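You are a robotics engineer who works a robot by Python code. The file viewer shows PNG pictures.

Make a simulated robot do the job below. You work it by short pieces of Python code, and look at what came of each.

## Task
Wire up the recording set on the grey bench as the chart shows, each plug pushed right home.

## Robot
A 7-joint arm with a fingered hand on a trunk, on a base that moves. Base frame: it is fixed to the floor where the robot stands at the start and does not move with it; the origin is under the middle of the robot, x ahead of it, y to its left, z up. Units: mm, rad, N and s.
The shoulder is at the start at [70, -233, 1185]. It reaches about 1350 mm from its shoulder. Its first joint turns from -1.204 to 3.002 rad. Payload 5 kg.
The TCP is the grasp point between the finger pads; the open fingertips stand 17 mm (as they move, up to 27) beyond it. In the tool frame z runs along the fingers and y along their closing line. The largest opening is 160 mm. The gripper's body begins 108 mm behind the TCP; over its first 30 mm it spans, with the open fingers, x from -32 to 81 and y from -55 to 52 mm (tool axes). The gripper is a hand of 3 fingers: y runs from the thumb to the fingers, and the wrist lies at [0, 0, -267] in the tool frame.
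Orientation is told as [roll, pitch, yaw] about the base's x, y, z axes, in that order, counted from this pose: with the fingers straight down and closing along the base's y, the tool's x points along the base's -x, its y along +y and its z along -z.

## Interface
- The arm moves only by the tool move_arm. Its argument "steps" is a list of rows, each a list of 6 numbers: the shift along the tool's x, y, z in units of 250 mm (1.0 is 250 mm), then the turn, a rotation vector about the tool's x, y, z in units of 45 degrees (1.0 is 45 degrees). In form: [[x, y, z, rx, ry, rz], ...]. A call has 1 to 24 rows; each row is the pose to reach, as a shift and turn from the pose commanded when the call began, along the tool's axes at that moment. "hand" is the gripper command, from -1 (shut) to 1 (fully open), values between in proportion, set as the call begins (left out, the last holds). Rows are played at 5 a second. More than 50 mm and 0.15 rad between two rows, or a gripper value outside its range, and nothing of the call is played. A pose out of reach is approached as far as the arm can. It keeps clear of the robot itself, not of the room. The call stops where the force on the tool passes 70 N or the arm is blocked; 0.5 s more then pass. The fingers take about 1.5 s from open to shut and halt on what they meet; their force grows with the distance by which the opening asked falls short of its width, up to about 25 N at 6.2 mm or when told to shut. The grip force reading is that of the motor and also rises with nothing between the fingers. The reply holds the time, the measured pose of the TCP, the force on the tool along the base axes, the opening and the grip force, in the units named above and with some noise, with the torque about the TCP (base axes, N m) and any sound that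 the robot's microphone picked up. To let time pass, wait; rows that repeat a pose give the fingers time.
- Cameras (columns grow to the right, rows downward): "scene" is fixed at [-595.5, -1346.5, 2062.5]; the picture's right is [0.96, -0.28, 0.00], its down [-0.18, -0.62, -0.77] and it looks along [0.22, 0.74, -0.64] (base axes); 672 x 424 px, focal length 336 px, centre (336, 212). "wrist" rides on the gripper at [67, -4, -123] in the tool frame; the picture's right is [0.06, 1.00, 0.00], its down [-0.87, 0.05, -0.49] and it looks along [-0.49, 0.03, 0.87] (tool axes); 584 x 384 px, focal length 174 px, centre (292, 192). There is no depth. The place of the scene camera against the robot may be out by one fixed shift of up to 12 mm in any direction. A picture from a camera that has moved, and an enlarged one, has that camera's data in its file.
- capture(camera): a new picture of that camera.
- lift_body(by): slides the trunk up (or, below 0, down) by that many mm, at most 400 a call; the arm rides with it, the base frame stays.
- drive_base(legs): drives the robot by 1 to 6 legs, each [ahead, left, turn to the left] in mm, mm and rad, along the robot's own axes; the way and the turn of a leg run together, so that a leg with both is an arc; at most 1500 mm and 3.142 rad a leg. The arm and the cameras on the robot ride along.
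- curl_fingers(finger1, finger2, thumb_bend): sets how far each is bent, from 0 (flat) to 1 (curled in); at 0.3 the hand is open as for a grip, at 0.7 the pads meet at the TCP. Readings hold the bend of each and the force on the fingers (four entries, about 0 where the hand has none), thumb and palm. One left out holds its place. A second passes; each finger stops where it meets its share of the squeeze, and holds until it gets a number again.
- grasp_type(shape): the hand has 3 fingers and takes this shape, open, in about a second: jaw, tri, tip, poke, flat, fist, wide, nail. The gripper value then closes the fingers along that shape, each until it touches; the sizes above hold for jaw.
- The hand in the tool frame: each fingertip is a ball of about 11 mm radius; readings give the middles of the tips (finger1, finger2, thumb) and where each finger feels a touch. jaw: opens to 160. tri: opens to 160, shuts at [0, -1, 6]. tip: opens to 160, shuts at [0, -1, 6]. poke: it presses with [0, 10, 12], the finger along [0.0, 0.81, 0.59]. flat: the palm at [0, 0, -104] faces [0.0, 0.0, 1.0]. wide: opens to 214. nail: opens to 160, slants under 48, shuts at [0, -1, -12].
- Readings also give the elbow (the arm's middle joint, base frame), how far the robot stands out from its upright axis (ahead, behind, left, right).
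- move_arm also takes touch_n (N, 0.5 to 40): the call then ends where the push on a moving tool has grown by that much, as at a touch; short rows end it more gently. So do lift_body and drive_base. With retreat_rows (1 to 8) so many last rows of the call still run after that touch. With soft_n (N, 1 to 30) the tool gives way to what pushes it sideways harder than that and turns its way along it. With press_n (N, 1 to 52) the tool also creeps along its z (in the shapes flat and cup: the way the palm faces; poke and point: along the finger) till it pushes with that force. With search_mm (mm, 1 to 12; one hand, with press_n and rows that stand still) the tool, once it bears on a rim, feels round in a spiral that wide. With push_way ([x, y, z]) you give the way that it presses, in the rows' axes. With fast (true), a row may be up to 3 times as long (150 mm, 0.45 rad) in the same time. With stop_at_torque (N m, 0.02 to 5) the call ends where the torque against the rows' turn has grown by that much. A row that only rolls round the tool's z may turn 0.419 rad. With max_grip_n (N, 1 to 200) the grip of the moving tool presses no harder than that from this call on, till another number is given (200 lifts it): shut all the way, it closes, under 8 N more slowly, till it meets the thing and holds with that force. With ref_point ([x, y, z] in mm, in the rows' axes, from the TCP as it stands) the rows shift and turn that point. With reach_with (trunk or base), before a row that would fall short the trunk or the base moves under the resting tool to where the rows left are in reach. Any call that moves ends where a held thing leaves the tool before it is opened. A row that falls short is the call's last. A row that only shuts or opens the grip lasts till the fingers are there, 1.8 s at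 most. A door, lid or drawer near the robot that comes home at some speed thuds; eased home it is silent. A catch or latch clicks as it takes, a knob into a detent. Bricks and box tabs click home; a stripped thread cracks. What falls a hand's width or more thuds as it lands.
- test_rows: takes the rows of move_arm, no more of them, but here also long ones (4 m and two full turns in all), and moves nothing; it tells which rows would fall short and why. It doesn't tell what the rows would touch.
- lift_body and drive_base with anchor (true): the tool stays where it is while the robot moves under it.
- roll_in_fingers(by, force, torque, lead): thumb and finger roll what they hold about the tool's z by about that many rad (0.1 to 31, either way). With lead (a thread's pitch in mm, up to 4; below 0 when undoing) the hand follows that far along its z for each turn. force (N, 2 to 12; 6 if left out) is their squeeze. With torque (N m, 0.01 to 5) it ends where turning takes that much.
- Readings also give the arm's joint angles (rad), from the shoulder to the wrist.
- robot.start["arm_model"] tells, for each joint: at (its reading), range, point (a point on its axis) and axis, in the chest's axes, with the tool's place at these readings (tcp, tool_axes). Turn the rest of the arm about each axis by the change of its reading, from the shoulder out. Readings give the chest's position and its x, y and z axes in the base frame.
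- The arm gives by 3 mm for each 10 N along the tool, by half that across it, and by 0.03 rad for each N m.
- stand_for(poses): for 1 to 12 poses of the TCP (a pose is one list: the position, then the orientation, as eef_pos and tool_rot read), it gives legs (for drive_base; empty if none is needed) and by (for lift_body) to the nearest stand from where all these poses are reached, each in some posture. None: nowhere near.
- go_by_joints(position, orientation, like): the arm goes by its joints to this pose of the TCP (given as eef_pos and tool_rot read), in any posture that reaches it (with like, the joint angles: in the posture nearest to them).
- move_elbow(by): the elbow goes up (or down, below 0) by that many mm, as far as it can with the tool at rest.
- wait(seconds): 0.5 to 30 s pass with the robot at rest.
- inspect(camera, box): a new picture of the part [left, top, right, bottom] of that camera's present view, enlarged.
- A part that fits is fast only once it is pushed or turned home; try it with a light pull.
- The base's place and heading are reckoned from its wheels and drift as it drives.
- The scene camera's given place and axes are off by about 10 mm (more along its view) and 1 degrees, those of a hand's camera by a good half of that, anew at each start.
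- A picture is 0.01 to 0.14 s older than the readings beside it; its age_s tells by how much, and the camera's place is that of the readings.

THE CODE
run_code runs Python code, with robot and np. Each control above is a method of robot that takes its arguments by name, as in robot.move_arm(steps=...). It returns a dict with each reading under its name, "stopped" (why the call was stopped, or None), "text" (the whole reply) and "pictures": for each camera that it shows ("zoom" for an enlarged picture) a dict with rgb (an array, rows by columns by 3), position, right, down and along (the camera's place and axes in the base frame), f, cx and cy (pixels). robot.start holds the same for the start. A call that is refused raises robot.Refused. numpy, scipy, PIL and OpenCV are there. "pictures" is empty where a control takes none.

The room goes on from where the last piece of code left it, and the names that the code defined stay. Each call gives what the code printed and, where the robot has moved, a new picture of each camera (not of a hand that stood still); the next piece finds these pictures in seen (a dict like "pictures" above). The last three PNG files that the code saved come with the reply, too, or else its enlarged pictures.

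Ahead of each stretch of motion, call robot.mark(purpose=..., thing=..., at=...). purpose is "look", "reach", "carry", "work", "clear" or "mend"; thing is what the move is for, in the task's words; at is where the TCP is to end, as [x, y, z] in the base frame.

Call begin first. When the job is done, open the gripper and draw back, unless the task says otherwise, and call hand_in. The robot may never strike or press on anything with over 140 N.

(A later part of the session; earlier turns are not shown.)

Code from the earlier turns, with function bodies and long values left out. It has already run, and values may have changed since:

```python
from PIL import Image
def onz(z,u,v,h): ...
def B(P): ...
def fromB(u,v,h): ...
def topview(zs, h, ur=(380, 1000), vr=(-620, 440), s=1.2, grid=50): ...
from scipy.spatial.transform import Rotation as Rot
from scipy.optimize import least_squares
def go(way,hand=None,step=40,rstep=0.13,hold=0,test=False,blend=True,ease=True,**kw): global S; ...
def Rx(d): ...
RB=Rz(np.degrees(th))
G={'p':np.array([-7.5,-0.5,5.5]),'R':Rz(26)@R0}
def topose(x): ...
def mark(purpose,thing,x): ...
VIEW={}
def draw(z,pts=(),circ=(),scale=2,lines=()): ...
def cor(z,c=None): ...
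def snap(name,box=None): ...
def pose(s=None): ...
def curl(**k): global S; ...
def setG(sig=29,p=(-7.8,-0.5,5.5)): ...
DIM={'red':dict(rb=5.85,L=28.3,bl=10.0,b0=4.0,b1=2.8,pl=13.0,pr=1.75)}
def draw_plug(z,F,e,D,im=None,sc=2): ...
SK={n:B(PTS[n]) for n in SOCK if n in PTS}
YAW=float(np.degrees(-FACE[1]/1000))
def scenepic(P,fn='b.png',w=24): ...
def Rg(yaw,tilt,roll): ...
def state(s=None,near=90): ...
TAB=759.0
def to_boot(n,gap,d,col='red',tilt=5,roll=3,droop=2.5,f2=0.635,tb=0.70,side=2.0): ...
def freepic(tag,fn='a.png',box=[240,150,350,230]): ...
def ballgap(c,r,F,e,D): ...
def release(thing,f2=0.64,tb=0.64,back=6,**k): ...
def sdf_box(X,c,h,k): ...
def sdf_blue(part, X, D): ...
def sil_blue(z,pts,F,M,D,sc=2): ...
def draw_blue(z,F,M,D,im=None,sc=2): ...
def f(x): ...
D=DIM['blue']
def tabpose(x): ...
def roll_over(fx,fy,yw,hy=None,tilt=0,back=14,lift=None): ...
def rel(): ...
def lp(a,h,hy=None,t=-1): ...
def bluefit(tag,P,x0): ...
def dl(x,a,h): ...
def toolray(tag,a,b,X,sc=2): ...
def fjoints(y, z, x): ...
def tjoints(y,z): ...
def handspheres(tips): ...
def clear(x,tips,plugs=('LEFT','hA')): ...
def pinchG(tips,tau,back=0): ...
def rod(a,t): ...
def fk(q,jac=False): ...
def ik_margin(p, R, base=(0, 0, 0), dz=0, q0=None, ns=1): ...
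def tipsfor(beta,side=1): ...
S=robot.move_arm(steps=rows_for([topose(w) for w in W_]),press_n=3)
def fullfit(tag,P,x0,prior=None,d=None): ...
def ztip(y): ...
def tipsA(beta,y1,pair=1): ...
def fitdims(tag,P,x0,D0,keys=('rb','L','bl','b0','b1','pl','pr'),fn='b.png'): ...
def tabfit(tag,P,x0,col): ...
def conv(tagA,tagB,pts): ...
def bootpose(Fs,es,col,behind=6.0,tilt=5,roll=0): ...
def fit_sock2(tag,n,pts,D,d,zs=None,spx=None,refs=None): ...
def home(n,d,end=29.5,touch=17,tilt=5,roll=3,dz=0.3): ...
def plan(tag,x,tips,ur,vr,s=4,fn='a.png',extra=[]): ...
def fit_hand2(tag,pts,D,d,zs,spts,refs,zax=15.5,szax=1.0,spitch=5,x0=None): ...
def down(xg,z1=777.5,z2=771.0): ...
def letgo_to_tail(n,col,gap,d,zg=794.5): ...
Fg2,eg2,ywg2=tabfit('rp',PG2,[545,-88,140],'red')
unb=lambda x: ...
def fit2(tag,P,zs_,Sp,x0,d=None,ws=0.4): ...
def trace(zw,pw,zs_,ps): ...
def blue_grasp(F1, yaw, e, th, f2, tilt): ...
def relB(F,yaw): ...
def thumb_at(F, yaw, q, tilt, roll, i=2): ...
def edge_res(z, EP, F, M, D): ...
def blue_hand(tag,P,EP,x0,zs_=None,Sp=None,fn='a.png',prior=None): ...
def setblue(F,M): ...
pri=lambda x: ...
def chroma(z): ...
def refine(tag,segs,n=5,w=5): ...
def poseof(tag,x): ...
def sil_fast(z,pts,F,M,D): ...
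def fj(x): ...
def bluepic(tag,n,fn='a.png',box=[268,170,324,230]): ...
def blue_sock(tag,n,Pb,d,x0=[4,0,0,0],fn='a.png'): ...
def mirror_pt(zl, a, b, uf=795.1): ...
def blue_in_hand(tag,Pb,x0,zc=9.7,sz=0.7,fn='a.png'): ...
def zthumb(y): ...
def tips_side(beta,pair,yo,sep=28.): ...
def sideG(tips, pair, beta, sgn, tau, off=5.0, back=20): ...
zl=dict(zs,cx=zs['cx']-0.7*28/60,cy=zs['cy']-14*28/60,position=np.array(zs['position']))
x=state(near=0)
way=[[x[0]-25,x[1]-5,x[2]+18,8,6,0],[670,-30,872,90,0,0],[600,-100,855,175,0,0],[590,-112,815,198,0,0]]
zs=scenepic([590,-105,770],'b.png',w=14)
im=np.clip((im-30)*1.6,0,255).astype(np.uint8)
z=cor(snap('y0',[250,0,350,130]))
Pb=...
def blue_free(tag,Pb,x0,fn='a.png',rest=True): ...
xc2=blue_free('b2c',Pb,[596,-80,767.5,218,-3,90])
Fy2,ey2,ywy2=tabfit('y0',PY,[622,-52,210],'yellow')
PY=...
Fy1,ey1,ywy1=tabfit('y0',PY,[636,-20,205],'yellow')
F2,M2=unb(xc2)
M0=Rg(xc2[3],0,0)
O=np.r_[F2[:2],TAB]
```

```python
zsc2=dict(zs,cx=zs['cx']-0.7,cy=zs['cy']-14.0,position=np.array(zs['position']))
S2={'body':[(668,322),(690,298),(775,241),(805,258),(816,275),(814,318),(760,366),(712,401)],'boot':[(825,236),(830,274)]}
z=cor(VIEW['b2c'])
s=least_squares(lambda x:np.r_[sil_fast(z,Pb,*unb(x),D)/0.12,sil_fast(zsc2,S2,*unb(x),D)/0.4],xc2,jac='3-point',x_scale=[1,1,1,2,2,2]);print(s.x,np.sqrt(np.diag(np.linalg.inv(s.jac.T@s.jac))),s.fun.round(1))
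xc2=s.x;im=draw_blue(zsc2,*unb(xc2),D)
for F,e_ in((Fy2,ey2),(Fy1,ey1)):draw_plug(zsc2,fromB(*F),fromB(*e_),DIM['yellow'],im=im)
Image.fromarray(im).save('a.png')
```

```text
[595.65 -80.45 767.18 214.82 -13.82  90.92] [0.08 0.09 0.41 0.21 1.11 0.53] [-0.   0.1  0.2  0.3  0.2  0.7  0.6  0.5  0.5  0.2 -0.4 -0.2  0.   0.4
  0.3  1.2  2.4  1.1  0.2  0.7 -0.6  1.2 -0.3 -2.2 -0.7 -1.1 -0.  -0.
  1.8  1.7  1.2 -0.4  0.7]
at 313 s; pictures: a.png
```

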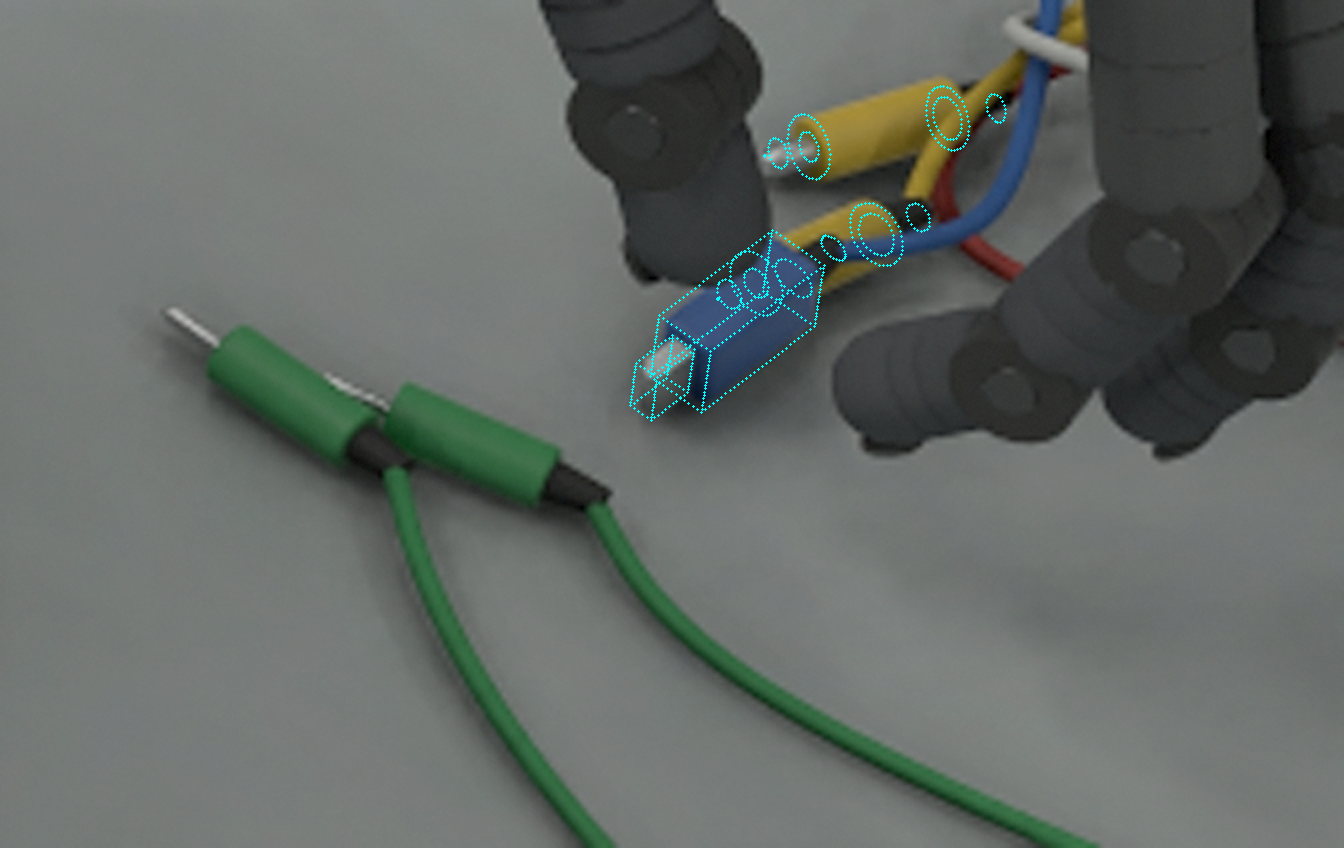

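```python
def rollpath(s0=0.8,R=11.5,k=2.2,sep=39.5,hf=14.3,slide=6.,ths=np.arange(0,91,7.5)):
    a,b=12.6,6.6;out=[];r0=np.arcsin((2.2+a+k+R-hf)/sep)
    for thd in ths:
        th=np.radians(thd);psi=0
        for _ in range(60):
            s=s0+R*(th-psi)
            if s<=b:phi=th
            else:s=b;phi=(b-s0+R*psi+k*th)/(R+k)
            h=k+a*np.cos(th)+s*np.sin(th)+(k+R)*np.cos(phi)
            psi=0.5*psi+0.5*(r0-np.arcsin((h-hf)/sep))
        x=-b/2-k*th-a*np.sin(th)+s*np.cos(th)-(k+R)*np.sin(phi)+slide*np.clip((thd-42)/48,0,1)
        out.append((thd,x,h,-np.degrees(r0-psi),np.degrees(phi)))
    return np.array(out)
RP=rollpath();print(RP.round(1))
F2,M2=unb(xc2);yw2=xc2[3]
mark('work','blue plug',[F2[0],F2[1],F2[2],yw2,0,0] if False else list(B(F2))+[yw2,0,0])
curl(finger1=0.55,finger2=0.668,thumb_bend=0.667)
setG(22.3,(-7.5,-0.7,5.6))
a=thumb_at(F2,yw2,(-17.5,-2.6,46),-5,RP[0,3]+3);b=thumb_at(F2,yw2,(-17.5,-2.6,36),-5,RP[0,3])
a[3]=b[3]=yw2
global_near=200
def state(s=None,near=110):
    p,R=pose(s);M=RB.T@R@G['R'].T
    a=Rot.from_matrix(M).as_euler('ZXY',degrees=True);a=np.array([(a[0]-near+180)%360-180+near,-a[2],a[1]])
    return np.r_[B(p+R@G['p']),a]
print(state(),a,b,ik_margin(*topose(b))[:3])
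go([a,b],step=15,hold=1)
print(relB(F2,yw2))
z=cor(snap('b2d',[235,140,345,220]));Image.fromarray(draw_blue(z,F2,M2,D)).save('a.png')
```

```text
[[  0.   -2.5  28.5 -21.1   0. ]
 [  7.5  -4.7  28.6 -21.2   7.5]
 [ 15.   -7.   28.6 -21.2  15. ]
 [ 22.5  -9.3  28.5 -21.1  22.5]
 [ 30.  -11.7  28.4 -20.9  29.3]
 [ 37.5 -14.2  28.  -20.2  31. ]
 [ 45.  -16.4  27.3 -19.1  33.1]
 [ 52.5 -18.   26.2 -17.6  35.6]
 [ 60.  -19.5  24.9 -15.6  38.5]
 [ 67.5 -20.9  23.4 -13.3  41.7]
 [ 75.  -22.2  21.5 -10.5  45.2]
 [ 82.5 -23.4  19.4  -7.4  49. ]
 [ 90.  -24.3  17.   -4.   53.1]]
t 313.7 | state [ 589.49 -110.18  815.76  197.47    0.49   -0.08] | F [ 0.32 -0.    0.3 ] T [-0.01 -0.   -0.01] | ff [0.0, 0.0, 0.1, 0.0, 0.0, 0.1] tips [[15.0, 41.1, 5.6], [-14.6, 17.5, 6.0], [-0.3, -20.2, 5.1]] bend [0.55, 0.66, 0.66]
   > mean force: [0.14, -0.21, -0.17]
[ 589.24 -109.85  815.56  208.17    0.47   -0.17] [np.float64(620.3708264572299), np.float64(-83.9757003628859), np.float64(798.1443643370534), np.float64(214.82091032143188), -5, np.float64(-18.06910388191926)] [np.float64(620.1505995520301), np.float64(-83.65908200164968), np.float64(787.1272090021373), np.float64(214.82091032143188), -5, np.float64(-21.06910388191926)] (np.float64(0.2534703238287852), 7, np.float64(8.652852858541977e-05))
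t 315.1 | state [620.69 -84.1  786.19 215.29  -5.22 -21.06] | F [ 0.19  0.38 -1.1 ] T [-0.01 -0.03  0.  ] | ff [0.0, 0.0, 0.0, 0.0, 0.0, 0.0] tips [[15.0, 41.1, 5.6], [-14.6, 17.5, 6.0], [-0.3, -20.2, 5.1]] bend [0.55, 0.66, 0.66]
[[-55.2  46.3  19.5]
 [-19.   35.4  19.8]
 [-17.5  -1.9  35.1]]
at 315 s; pictures: scene, wrist, a.png
```

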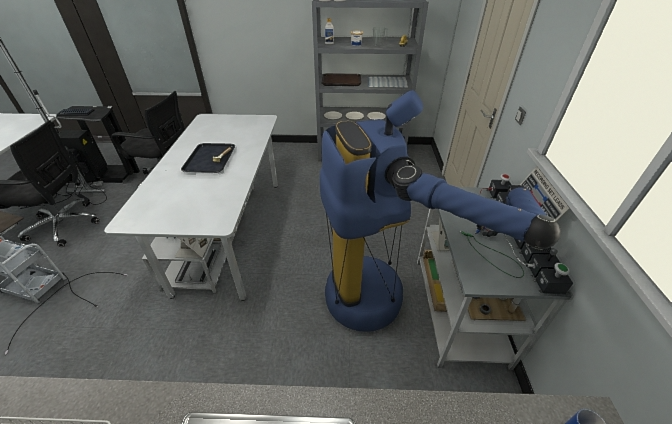

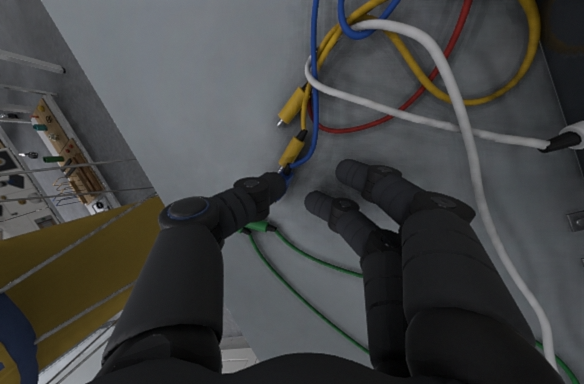

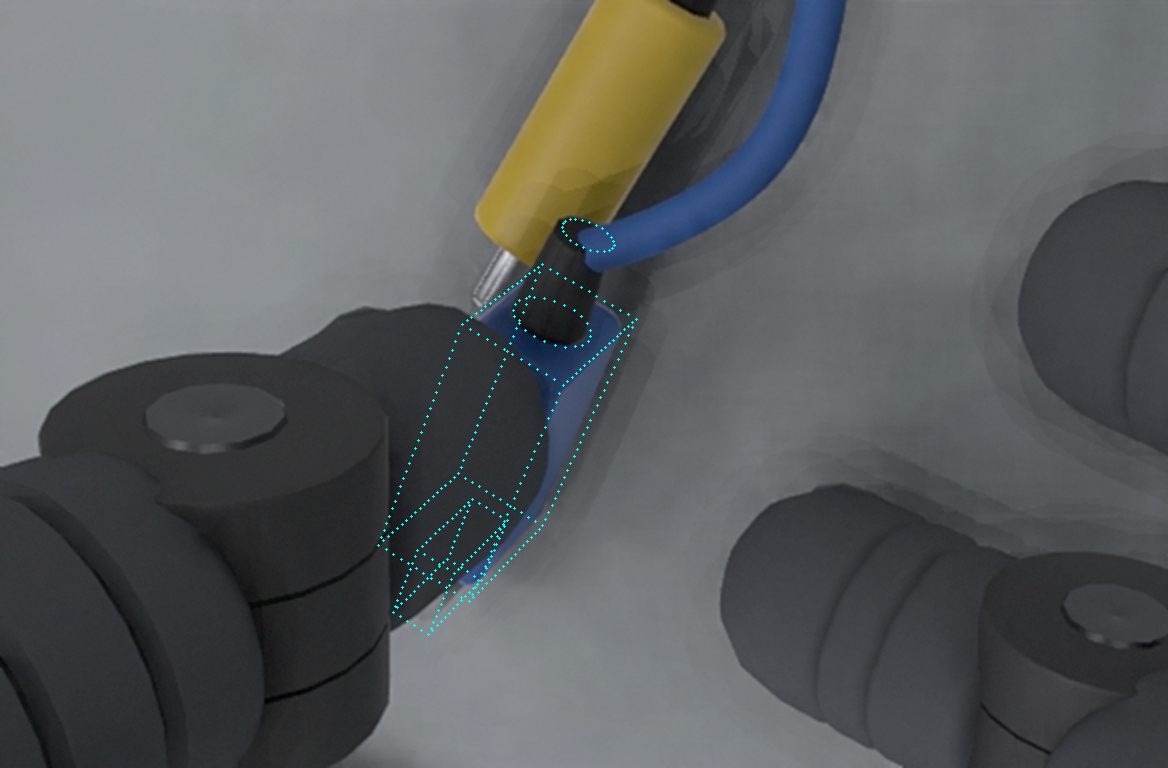

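```python
print(B(np.array(S['elbow'])))
c=thumb_at(F2,yw2,(-18.5,-3.0,26.0),-7,-19)
go([thumb_at(F2,yw2,(-18.0,-3.0,32.0),-7,-19),c],step=1.0,rstep=0.02,ease=False,blend=False,touch_n=2.2)
r0=relB(F2,yw2);print(r0)
z=cor(snap('b2e',[235,140,345,220]));Fl=F2.copy();Fl[2]=TAB+8.5;Ml=Rg(yw2,0,0)@Rx(90);Image.fromarray(draw_blue(z,Fl,Ml,D)).save('a.png')
```

```text
[ 539.68 -588.82 1263.9 ]
t 317.6 | state [619.09 -84.02 779.87 215.06  -7.21 -19.02] | F [-0.1  -0.66  0.7 ] T [0.02 0.03 0.  ] | ff [0.1, 0.1, 0.1, 0.0, 0.7, 0.0] tips [[15.0, 41.1, 5.6], [-14.6, 17.5, 6.0], [0.4, -22.4, 4.3]] bend [0.55, 0.66, 0.65]
   > touch: [-, -, [-3.4, -17.8, 14.6]]
   > stopped in row 9: the force on the tool changed by as much as was asked; the commanded pose now lies on the row's line, as far along as the tool got
[[-53.7  46.2  15.4]
 [-17.7  34.7  14.2]
 [-16.   -5.1  29.5]]
at 318 s; pictures: scene, wrist, a.png
```

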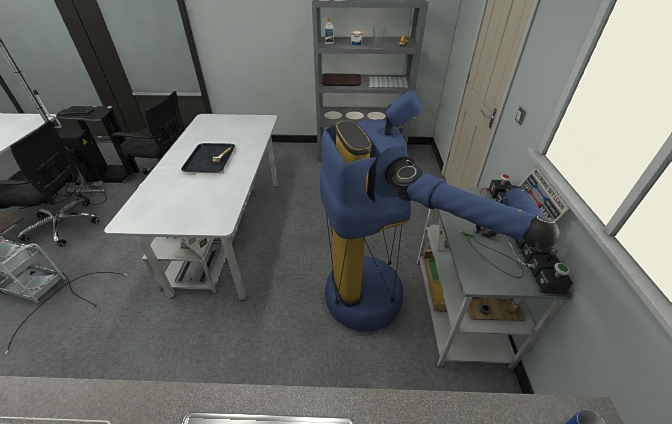

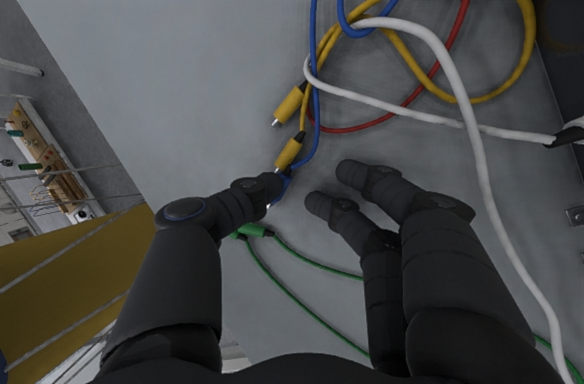

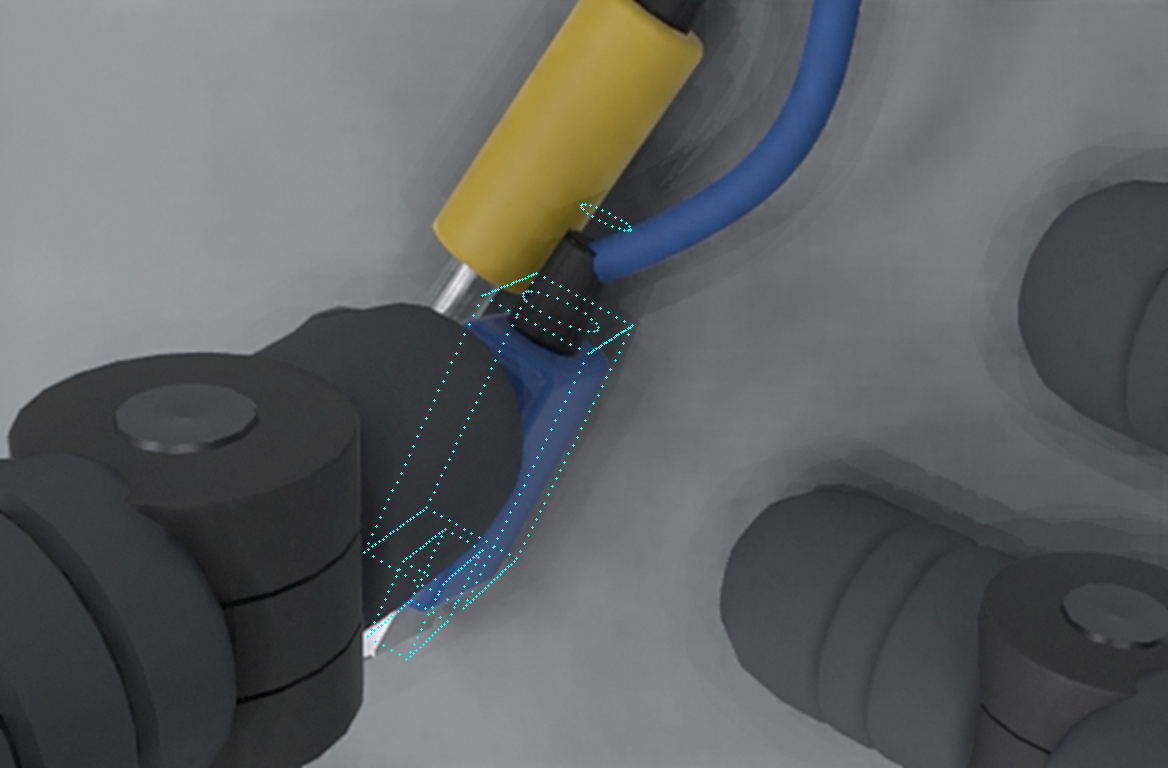

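```python
def tip_at(F,yaw,q,tilt,roll,tip):
    P=np.r_[F[:2],TAB]+Rg(yaw,0,0)@np.array(q,float);R=Rg(yaw,tilt,roll)@G['R']
    g=B(P+R@(G['p']-np.array(tip,float)));return [g[0],g[1],g[2],yaw,tilt,roll]
th0=(-0.3,-20.2,5.1)
way=[]
for th,x_,h_,r_,ph in RP[2:]:
    way.append(tip_at(F2,yw2,(-16.2+12*min(1,(th-10)/35),x_+1.9,h_-1.0),-7+3*th/90,r_*19/21.1,th0))
go(way[:7],step=2.0,rstep=0.04,ease=False,blend=False,touch_n=6)
print(relB(F2,yw2))
z=cor(snap('b2f',[235,140,345,220]));Image.fromarray(draw(z)).save('a.png')
```

```text
t 320.2 | state [603.14 -79.18 777.89 214.45  -4.87 -14.11] | F [ 0.09  0.03 -0.1 ] T [0.02 0.01 0.01] | ff [0.0, 0.0, 0.1, 0.0, 0.0, 0.1] tips [[15.0, 41.1, 5.6], [-14.6, 17.5, 6.0], [-0.6, -23.9, 4.7]] bend [0.55, 0.66, 0.65]
[[-43.2  33.5  14.6]
 [ -7.1  22.1  13.8]
 [ -4.5 -20.   25.4]]
at 320 s; pictures: scene, wrist, a.png
```

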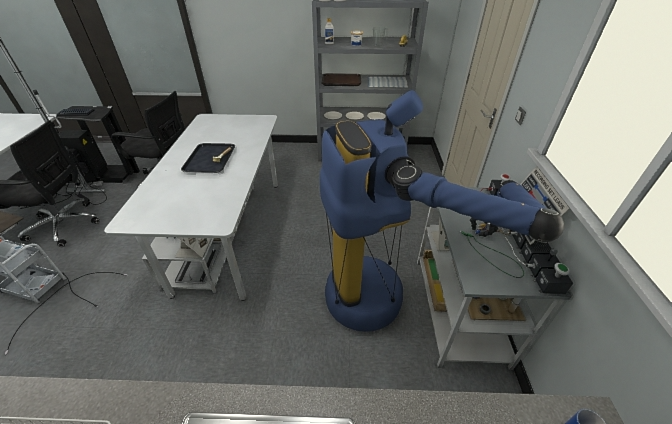

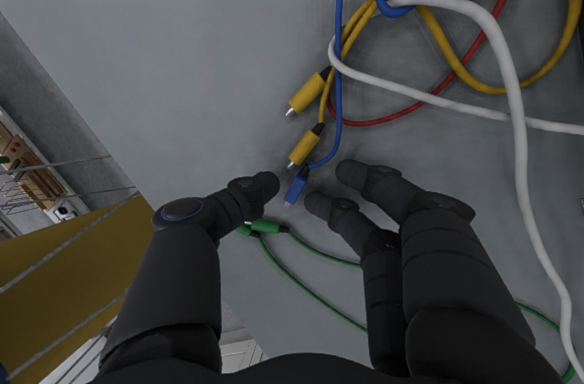

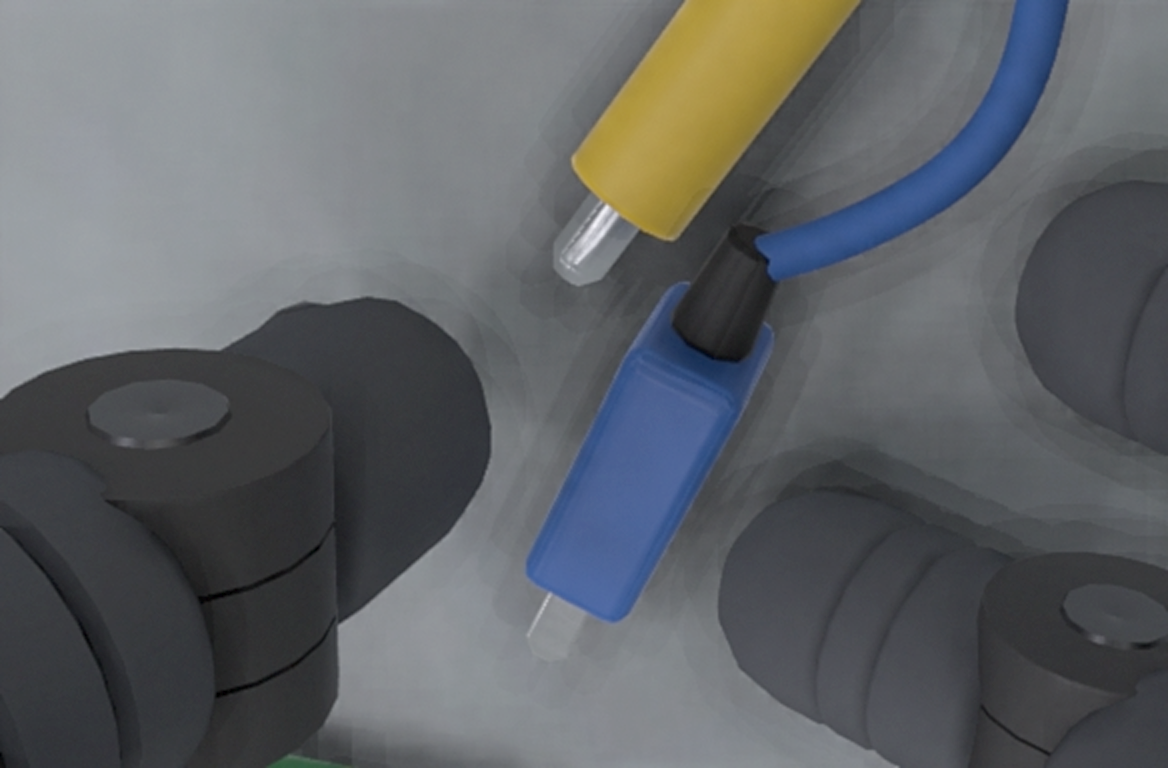

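```python
Gs=dict(G)
for beta in(15,18,21):
  for tau in(25,35,45,55):
    T=tips_side(beta,2,45);F,M,w2=sideG(T,2,beta,-1,tau,off=0,back=19);G['p']=F;G['R']=M.T
    x=list(SK['CAM'])+[YAW,0,0];c=clear(x,T,plugs=('hA','hCAM'));p,R=topose(x)
    best=None
    for q0 in ([1.9,0.75,-2.0,2.05,-1.18,0,1.14],[1.2,0.8,-1.0,2.0,-0.5,0.5,0],[0.5,1.2,-0.5,2.0,0,-0.5,0],[1.5,1.2,-1.5,2.2,-1,-1,1],[0.8,0.5,-1.0,2.3,1,-1,-1]):
        r=ik_margin(p,R,q0=np.array(q0))
        if r[2]<1 and(best is None or r[0]>best[0]):best=r
    print(beta,tau,np.round(T[1:],1).tolist(),{k_:v for k_,v in c.items() if v[0]<30},'wrist',B(p-267*R[:,2]).round(0))
    print('     ',None if best is None else (round(best[0],2),best[1],best[3].round(2),best[4].round(0)))
G.update(Gs);print(S['joint angles'])
```

```text
15 25 [[-15.0, -1.2, -1.9], [0.0, -23.7, 5.3]] {'table': (-1.7, 'th1'), 'box': (6.7, 'th0'), 'hA': (14.6, 'palm'), 'hCAM': (-9.5, 'palm')} wrist [656. -66. 877.]
      (np.float64(0.45), 4, array([ 0.24,  0.66, -0.38,  2.06, -0.6 , -0.3 ,  0.27]), array([ 379., -471.,  753.]))
15 35 [[-15.0, -1.2, -1.9], [0.0, -23.7, 5.3]] {'table': (-1.7, 'th1'), 'box': (6.7, 'th0'), 'hCAM': (6.5, 'palm')} wrist [618. -41. 877.]
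      (np.float64(0.4), 4, array([ 0.1 ,  0.29, -0.08,  2.11, -0.78, -0.57,  0.08]), array([ 275., -322.,  652.]))
15 45 [[-15.0, -1.2, -1.9], [0.0, -23.7, 5.3]] {'table': (-1.7, 'th1'), 'box': (6.7, 'th0'), 'hCAM': (26.4, 'palm')} wrist [585. -11. 877.]
      (np.float64(0.35), 4, array([ 1.17,  0.91, -1.88,  2.16,  0.54, -0.73,  0.49]), array([ 594., -495., 1031.]))
15 55 [[-15.0, -1.2, -1.9], [0.0, -23.7, 5.3]] {'table': (-1.7, 'th1'), 'box': (6.7, 'th0')} wrist [557.  25. 877.]
      (np.float64(0.35), 4, array([ 1.2 ,  0.8 , -1.98,  2.17,  0.85, -0.95,  0.33]), array([ 621., -442., 1021.]))
18 25 [[-15.0, -2.7, -3.4], [0.0, -24.7, 5.3]] {'table': (2.3, 'th1'), 'box': (6.7, 'th0'), 'hA': (21.4, 'palm'), 'hCAM': (-2.5, 'palm')} wrist [657. -60. 891.]
      (np.float64(0.44), 4, array([ 0.28,  0.66, -0.39,  2.07, -0.65, -0.35,  0.31]), array([ 393., -469.,  760.]))
18 35 [[-15.0, -2.7, -3.4], [0.0, -24.7, 5.3]] {'table': (2.3, 'th1'), 'box': (6.7, 'th0'), 'hCAM': (10.6, 'palm')} wrist [620. -36. 891.]
      (np.float64(0.39), 4, array([ 0.13,  0.32, -0.11,  2.12, -0.81, -0.62,  0.14]), array([ 297., -332.,  661.]))
18 45 [[-15.0, -2.7, -3.4], [0.0, -24.7, 5.3]] {'table': (2.3, 'th1'), 'box': (6.7, 'th0'), 'hCAM': (28.9, 'palm')} wrist [588.  -6. 891.]
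      (np.float64(0.34), 4, array([ 1.21,  0.92, -1.87,  2.17,  0.42, -0.77,  0.57]), array([ 598., -496., 1044.]))
18 55 [[-15.0, -2.7, -3.4], [0.0, -24.7, 5.3]] {'table': (2.3, 'th1'), 'box': (6.7, 'th0')} wrist [561.  29. 891.]
      (np.float64(0.33), 4, array([ 1.18,  0.83, -1.89,  2.18,  0.67, -0.99,  0.42]), array([ 614., -455., 1019.]))
21 25 [[-15.0, -4.1, -4.7], [0.0, -25.6, 5.3]] {'table': (6.3, 'th1'), 'box': (6.7, 'th0'), 'hA': (28.9, 'palm'), 'hCAM': (2.5, 'th2')} wrist [659. -55. 905.]
      (np.float64(0.44), 4, array([ 0.28,  0.6 , -0.32,  2.07, -0.8 , -0.41,  0.32]), array([ 392., -440.,  742.]))
21 35 [[-15.0, -4.1, -4.7], [0.0, -25.6, 5.3]] {'table': (6.3, 'th1'), 'box': (6.7, 'th0'), 'hCAM': (15.5, 'palm')} wrist [623. -31. 905.]
      (np.float64(0.39), 4, array([ 0.18,  0.38, -0.16,  2.12, -0.83, -0.66,  0.22]), array([ 325., -352.,  676.]))
21 45 [[-15.0, -4.1, -4.7], [0.0, -25.6, 5.3]] {'table': (6.3, 'th1'), 'box': (6.7, 'th0')} wrist [591.  -2. 905.]
      (np.float64(0.34), 4, array([ 0.28,  0.62, -0.55,  2.18, -0.31, -0.8 ,  0.26]), array([ 388., -448.,  744.]))
21 55 [[-15.0, -4.1, -4.7], [0.0, -25.6, 5.3]] {'table': (6.3, 'th1'), 'box': (6.7, 'th0')} wrist [566.  33. 905.]
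      (np.float64(0.33), 4, array([ 1.36,  0.81, -2.05,  2.19,  0.54, -1.05,  0.64]), array([ 639., -439., 1081.]))
[1.92, 1.063, -2.157, 2.297, -1.009, 0.026, -2.63]
at 320 s; pictures: none, as the robot has not moved
```

```python
Gs=dict(G);CAMP=np.array([67,-4,-123.])
def vis(X,T):
    dd=X-CAMP;L=np.linalg.norm(dd);dd/=L;m=99
    for nm,C,r in handspheres(T):
        if nm in('cam','palm','wrist'):continue
        t=(C-CAMP)@dd
        if 0<t<L:m=min(m,np.linalg.norm(C-CAMP-t*dd)-r)
    return round(m,1)
for pair,taus in((2,(17,24,32)),(1,(35,45,55,65))):
  for beta in(17,21):
    for tau in taus:
      for yo in((45,) if pair==2 else(-7,5,20,45,90)):
        T=tips_side(beta,pair,yo);io=1 if pair==1 else 0
        if np.linalg.norm(np.array(T[io])-T[2])<24:continue
        F,M,w2=sideG(T,pair,beta,-1,tau,off=2,back=20);G['p']=F;G['R']=M.T
        c=clear(list(SK['CAM'])+[YAW,0,0],T,plugs=('hA','hCAM'))
        ob=min(np.linalg.norm(np.array(T[io])-(F-M[:,0]*s_))-11-6 for s_ in range(0,38,4))
        print(pair,beta,tau,yo,{k_:v for k_,v in c.items() if v[0]<15},'plug',round(ob,1),'vis tip',vis(F+M[:,0]*9,T),'front',vis(F+M[:,2]*5,T),'boot',vis(F-M[:,0]*33,T))
G.update(Gs)
```

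```text
2 17 17 45 {'table': (1.0, 'th1'), 'box': (4.9, 'th1'), 'hA': (10.2, 'palm'), 'hCAM': (-14.8, 'th2')} plug 34.4 vis tip 0.7 front 3.8 boot 10.5
2 17 24 45 {'table': (1.0, 'th1'), 'box': (7.7, 'th0'), 'hCAM': (-5.8, 'palm')} plug 35.4 vis tip 0.9 front 2.4 boot 9.8
2 17 32 45 {'table': (1.0, 'th1'), 'box': (7.7, 'th0'), 'hCAM': (4.1, 'palm')} plug 36.8 vis tip 1.3 front 0.8 boot 8.8
2 21 17 45 {'table': (6.3, 'th1'), 'box': (4.9, 'th1'), 'hCAM': (-5.6, 'th2')} plug 36.0 vis tip 0.9 front 3.1 boot 10.1
2 21 24 45 {'table': (6.3, 'th1'), 'box': (7.7, 'th0'), 'hCAM': (0.6, 'th2')} plug 37.1 vis tip 1.4 front 1.6 boot 9.2
2 21 32 45 {'table': (6.3, 'th1'), 'box': (7.7, 'th0'), 'hCAM': (11.0, 'th2')} plug 38.6 vis tip 1.9 front -0.0 boot 8.2
1 17 35 -7 {'table': (1.0, 'th1'), 'box': (-18.2, 'f21'), 'chart': (-12.6, 'f21')} plug 6.7 vis tip -2.0 front -5.0 boot 7.7
1 17 35 5 {'table': (1.0, 'th1'), 'box': (-24.5, 'f21'), 'chart': (-17.0, 'f21')} plug 0.6 vis tip -2.0 front -5.0 boot 7.7
1 17 35 20 {'table': (1.0, 'th1'), 'box': (-27.8, 'f20'), 'chart': (-21.8, 'f21')} plug 8.8 vis tip -2.0 front -5.0 boot 7.7
1 17 35 45 {'table': (1.0, 'th1'), 'box': (-17.0, 'f20'), 'chart': (-30.1, 'f20')} plug 31.7 vis tip -2.0 front -5.0 boot 7.7
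1 17 35 90 {'table': (1.0, 'th1'), 'box': (-3.3, 'f10'), 'chart': (-41.5, 'f20')} plug 75.6 vis tip -2.0 front -5.0 boot 7.7
1 17 45 -7 {'table': (1.0, 'th1'), 'box': (-12.9, 'f20'), 'chart': (-4.2, 'f21')} plug 8.4 vis tip -5.3 front -6.9 boot 9.4
1 17 45 5 {'table': (1.0, 'th1'), 'box': (-19.0, 'f20'), 'chart': (-9.5, 'f21')} plug 4.1 vis tip -5.3 front -6.9 boot 9.4
1 17 45 20 {'table': (1.0, 'th1'), 'box': (-24.3, 'f20'), 'chart': (-15.0, 'f21')} plug 11.4 vis tip -5.3 front -6.9 boot 9.4
1 17 45 45 {'table': (1.0, 'th1'), 'box': (-17.0, 'f20'), 'chart': (-27.6, 'f20')} plug 33.5 vis tip -5.3 front -6.9 boot 9.4
1 17 45 90 {'table': (1.0, 'th1'), 'box': (-1.3, 'f10'), 'chart': (-45.7, 'f20')} plug 77.0 vis tip -5.3 front -6.9 boot 9.4
1 17 55 -7 {'table': (1.0, 'th1'), 'box': (-6.9, 'f21'), 'chart': (4.6, 'f21')} plug 9.5 vis tip -7.4 front -8.6 boot 8.0
1 17 55 5 {'table': (1.0, 'th1'), 'box': (-12.7, 'f20'), 'chart': (-1.4, 'f21')} plug 7.6 vis tip -7.4 front -8.6 boot 8.0
1 17 55 20 {'table': (1.0, 'th1'), 'box': (-20.3, 'f20'), 'chart': (-7.5, 'f21')} plug 14.4 vis tip -7.4 front -8.6 boot 8.0
1 17 55 45 {'table': (1.0, 'th1'), 'box': (-17.0, 'f20'), 'chart': (-25.6, 'f20')} plug 35.8 vis tip -7.4 front -8.6 boot 8.0
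1 17 55 90 {'table': (1.0, 'th1'), 'box': (1.0, 'f11'), 'chart': (-38.9, 'f20')} plug 78.8 vis tip -7.4 front -8.6 boot 8.0
1 17 65 -7 {'table': (1.0, 'th1'), 'box': (-0.6, 'f20'), 'chart': (13.6, 'f21')} plug 9.9 vis tip -9.8 front -9.4 boot 6.8
1 17 65 5 {'table': (1.0, 'th1'), 'box': (-5.7, 'f21'), 'chart': (7.0, 'f21')} plug 10.4 vis tip -9.8 front -9.4 boot 6.8
1 17 65 20 {'table': (1.0, 'th1'), 'box': (-15.5, 'f20'), 'chart': (0.5, 'f21')} plug 17.6 vis tip -9.8 front -9.4 boot 6.8
1 17 65 45 {'table': (1.0, 'th1'), 'box': (-14.5, 'f20'), 'chart': (-18.9, 'f20')} plug 38.4 vis tip -9.8 front -9.4 boot 6.8
1 17 65 90 {'table': (1.0, 'th1'), 'box': (3.4, 'f11'), 'chart': (-30.3, 'f20')} plug 80.9 vis tip -9.8 front -9.4 boot 6.8
1 21 35 -7 {'table': (6.3, 'th1'), 'box': (-20.6, 'f21'), 'chart': (-17.6, 'f21')} plug 6.2 vis tip -3.1 front -6.0 boot 6.7
1 21 35 5 {'table': (6.3, 'th1'), 'box': (-25.7, 'f21'), 'chart': (-19.5, 'f21')} plug 0.7 vis tip -3.1 front -6.0 boot 6.7
1 21 35 20 {'table': (6.3, 'th1'), 'box': (-30.1, 'f20'), 'chart': (-24.6, 'f21')} plug 9.4 vis tip -3.1 front -6.0 boot 6.7
1 21 35 45 {'table': (6.3, 'th1'), 'box': (-18.0, 'f20'), 'chart': (-31.0, 'f20')} plug 32.3 vis tip -3.1 front -6.0 boot 6.7
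1 21 35 90 {'table': (6.3, 'th1'), 'box': (-5.5, 'f11'), 'chart': (-41.9, 'f20')} plug 76.3 vis tip -3.1 front -6.0 boot 6.7
1 21 45 -7 {'table': (6.3, 'th1'), 'box': (-15.4, 'f20'), 'chart': (-10.6, 'f21')} plug 8.2 vis tip -6.8 front -8.2 boot 8.2
1 21 45 5 {'table': (6.3, 'th1'), 'box': (-21.9, 'f20'), 'chart': (-12.3, 'f21')} plug 4.1 vis tip -6.8 front -8.2 boot 8.2
1 21 45 20 {'table': (6.3, 'th1'), 'box': (-26.6, 'f20'), 'chart': (-23.3, 'f21')} plug 11.9 vis tip -6.8 front -8.2 boot 8.2
1 21 45 45 {'table': (6.3, 'th1'), 'box': (-18.0, 'f20'), 'chart': (-31.3, 'f20')} plug 34.1 vis tip -6.8 front -8.2 boot 8.2
1 21 45 90 {'table': (6.3, 'th1'), 'box': (-3.9, 'f10'), 'chart': (-51.5, 'f20')} plug 77.6 vis tip -6.8 front -8.2 boot 8.2
1 21 55 -7 {'table': (6.3, 'th1'), 'box': (-9.5, 'f21'), 'chart': (-3.1, 'f21')} plug 9.5 vis tip -9.1 front -8.4 boot 6.8
1 21 55 5 {'table': (6.3, 'th1'), 'box': (-15.7, 'f21'), 'chart': (-4.5, 'f21')} plug 7.6 vis tip -9.1 front -8.4 boot 6.8
1 21 55 20 {'table': (6.3, 'th1'), 'box': (-22.6, 'f20'), 'chart': (-17.0, 'f21')} plug 14.8 vis tip -9.1 front -8.4 boot 6.8
1 21 55 45 {'table': (6.3, 'th1'), 'box': (-18.0, 'f20'), 'chart': (-29.4, 'f20')} plug 36.3 vis tip -9.1 front -8.4 boot 6.8
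1 21 55 90 {'table': (6.3, 'th1'), 'box': (-1.9, 'f11'), 'chart': (-45.1, 'f20')} plug 79.3 vis tip -9.1 front -8.4 boot 6.8
1 21 65 -7 {'table': (6.3, 'th1'), 'box': (-3.2, 'f20'), 'chart': (4.8, 'f21')} plug 10.0 vis tip -7.6 front -7.9 boot 5.5
1 21 65 5 {'table': (6.3, 'th1'), 'box': (-8.9, 'f20'), 'chart': (3.8, 'f21')} plug 10.7 vis tip -7.6 front -7.9 boot 5.5
1 21 65 20 {'table': (6.3, 'th1'), 'box': (-17.8, 'f20'), 'chart': (-10.0, 'f20')} plug 18.0 vis tip -7.6 front -7.9 boot 5.5
1 21 65 45 {'table': (6.3, 'th1'), 'box': (-14.5, 'f20'), 'chart': (-22.8, 'f20')} plug 38.9 vis tip -7.6 front -7.9 boot 5.5
1 21 65 90 {'table': (6.3, 'th1'), 'box': (0.3, 'f11'), 'chart': (-36.7, 'f20')} plug 81.4 vis tip -7.6 front -7.9 boot 5.5
at 320 s; pictures: none, as the robot has not moved
```

```python
Pb=dict(body=refine('b2f',[((620,365),(535,555)),((550,592),(605,619)),((636,598),(765,365))])+refine('b2f',[((635,340),(668,295)),((772,330),(772,345))],n=2),boot=[(725,240),(680,312),(777,283),(757,335)])
xc3=blue_free('b2f',Pb,[588,-87,767.5,212,-14,90])
F2,M2=unb(xc3);yw2=xc3[3];print(relB(F2,yw2))
T=[[15,110,1],[-15,15.5,6],[0,-17,5.2]]
setG(29,(-7.5,-0.7,5.6))
for tilt,roll in((8,8),(12,10),(15,12)):
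    xg=tip_at(F2,yw2,(-18.5,-18,15.3),tilt,roll,T[2]);p,R=topose(xg)
    print(tilt,roll,clear(xg,T),[B(p+R@np.array(t,float)).round(0) for t in T],B(p+R@np.array([70,-4,-128])).round(0))
z=snap('b2g');Image.fromarray(topview([cor(z)],TAB+12,ur=(520,800),vr=(-220,60),s=3,grid=20)).save('b.png')
```

```text
[594.31 -83.3  767.33 214.15 -15.4   90.44] sd [0.21 0.16 0.31 0.18 2.11 0.42] rms 1.1661696992478503 lowest 0.6116765731068652
[[-46.3  31.3  14.6]
 [-10.1  20.4  13.8]
 [ -7.  -21.6  25.4]]
8 8 {'table': (3.3, 'th0'), 'box': (65.1, 'f10'), 'LEFT': (275.8, 'cam'), 'hA': (69.2, 'f11'), 'chart': (85.9, 'f11')} [array([ 719., -102.,  783.]), array([622., -86., 778.]), array([600., -58., 774.])] [648.  23. 892.]
12 10 {'table': (3.3, 'th0'), 'box': (65.3, 'f10'), 'LEFT': (265.4, 'cam'), 'hA': (66.1, 'f11'), 'chart': (82.8, 'f11')} [array([ 719., -103.,  781.]), array([621., -86., 779.]), array([600., -58., 774.])] [653.  30. 885.]
15 12 {'table': (3.3, 'th0'), 'box': (65.6, 'f10'), 'LEFT': (257.5, 'cam'), 'hA': (63.5, 'f11'), 'chart': (81.0, 'f12')} [array([ 719., -104.,  781.]), array([621., -86., 780.]), array([600., -58., 774.])] [657.  35. 878.]
at 320 s; pictures: a.png, b.png
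```

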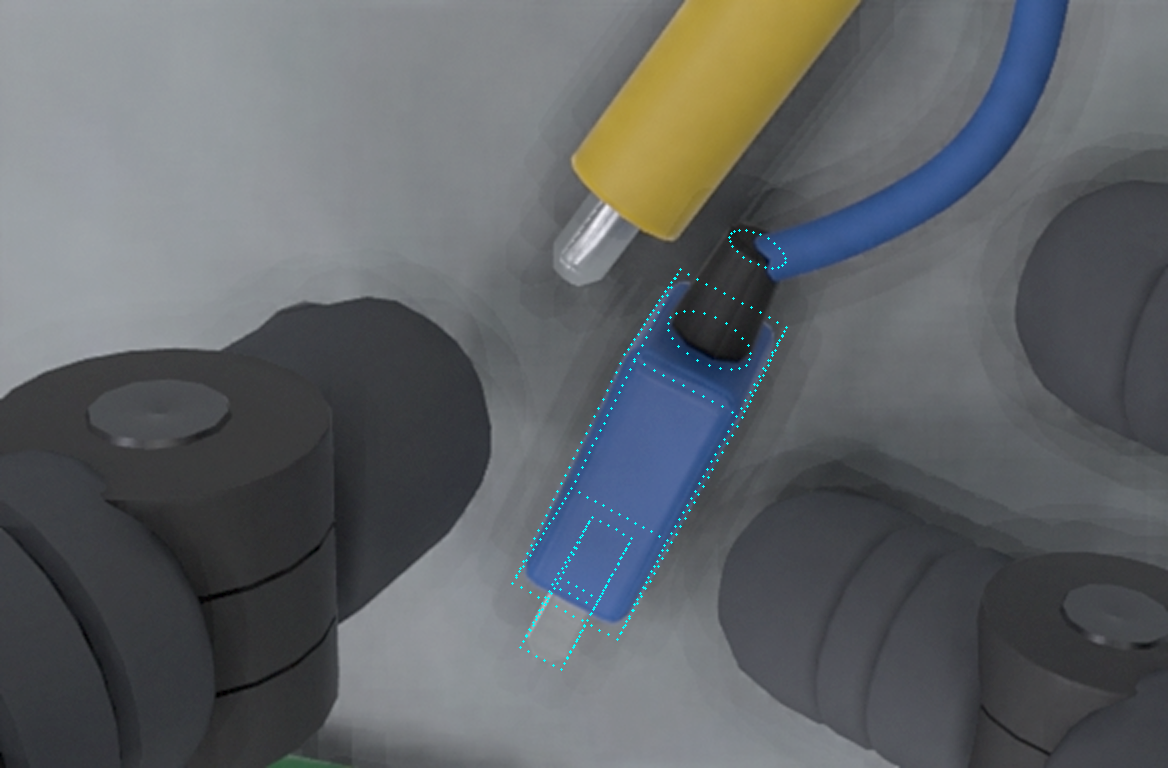

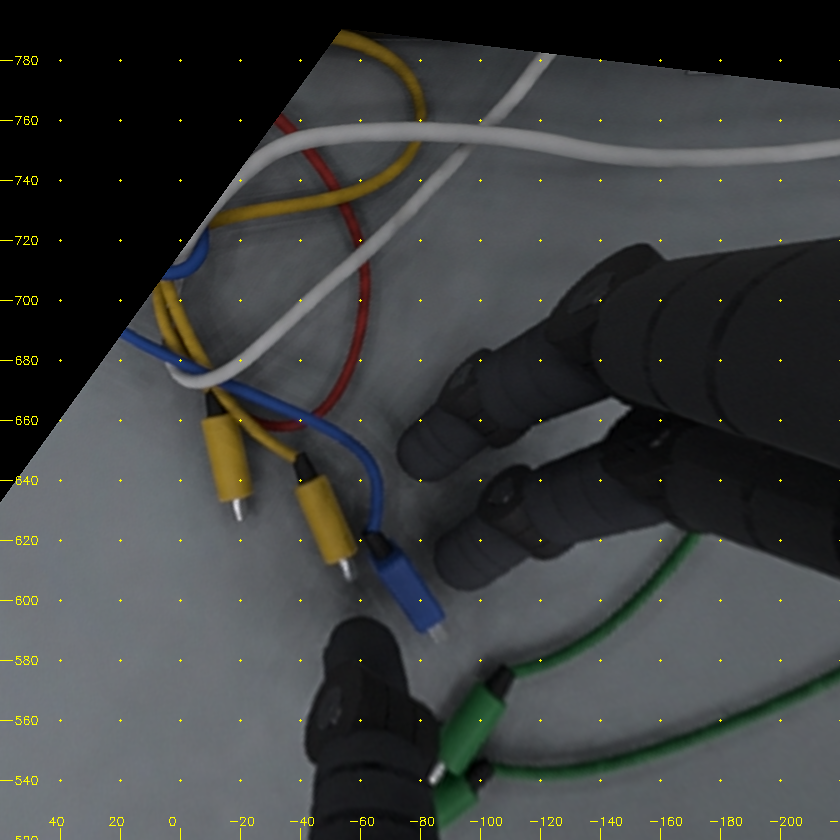

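```python
setG(30,(-7.5,-0.7,5.6));tt=S['fingertips'][2]
xg=tip_at(F2,yw2,(-18.5,-18.3,16.0),14,11,(0,-17.5,5.2))
mark('reach','blue plug',xg)
go([tip_at(F2,yw2,(-9,-23,22),3,12,tt)],step=10,hold=0)
curl(finger1=0.26,finger2=0.66,thumb_bend=0.675)
tt=S['fingertips'][2]
go([tip_at(F2,yw2,(-10,-20,17),8,11,tt),tip_at(F2,yw2,(-18.5,-18.3,16.0),14,11,tt)],step=4,rstep=0.06,ease=False,blend=False,hold=1)
print(relB(F2,yw2))
z=cor(snap('b2h',[250,150,340,225]));Image.fromarray(draw_blue(z,F2,M2,D)).save('a.png')
zs=scenepic([600,-75,775],'b.png',w=14)
```

```text
t 321.9 | state [605.61 -75.73 785.56 214.51   3.08  12.13] | F [-0.03 -0.22 -1.  ] T [-0.01  0.05 -0.01] | ff [0.0, 0.0, 0.0, 0.0, 0.1, 0.0] tips [[15.0, 41.1, 5.6], [-15.5, 18.8, 6.3], [-0.2, -20.3, 5.4]] bend [0.55, 0.66, 0.66]
t 323.2 | state [605.75 -75.74 785.33 214.52   3.13  12.14] | F [ 0.22 -0.35 -0.4 ] T [0.01 0.01 0.01] | ff [0.0, 0.1, 0.1, 0.0, 0.0, 0.1] tips [[14.5, 75.7, 7.0], [-15.5, 18.8, 6.3], [0.2, -17.7, 5.5]] bend [0.37, 0.66, 0.67]
   > mean force: [0.32, -0.2, -0.08]
t 324.6 | state [610.14 -70.22 778.33 214.03  13.77  10.76] | F [-0.06 -0.13  0.4 ] T [ 0.03 -0.01  0.01] | ff [0.0, 0.0, 0.0, 0.0, 0.6, 0.0] tips [[15.3, 96.2, 3.3], [-15.5, 18.8, 6.3], [0.2, -17.7, 5.5]] bend [0.26, 0.66, 0.67]
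   > touch: [-, -, [6.4, -18.6, 17.5]]
[[-87.1  72.1  19.1]
 [-23.   18.8  21.9]
 [-18.7 -20.3  16.4]]
at 325 s; pictures: scene, wrist, a.png, b.png
```

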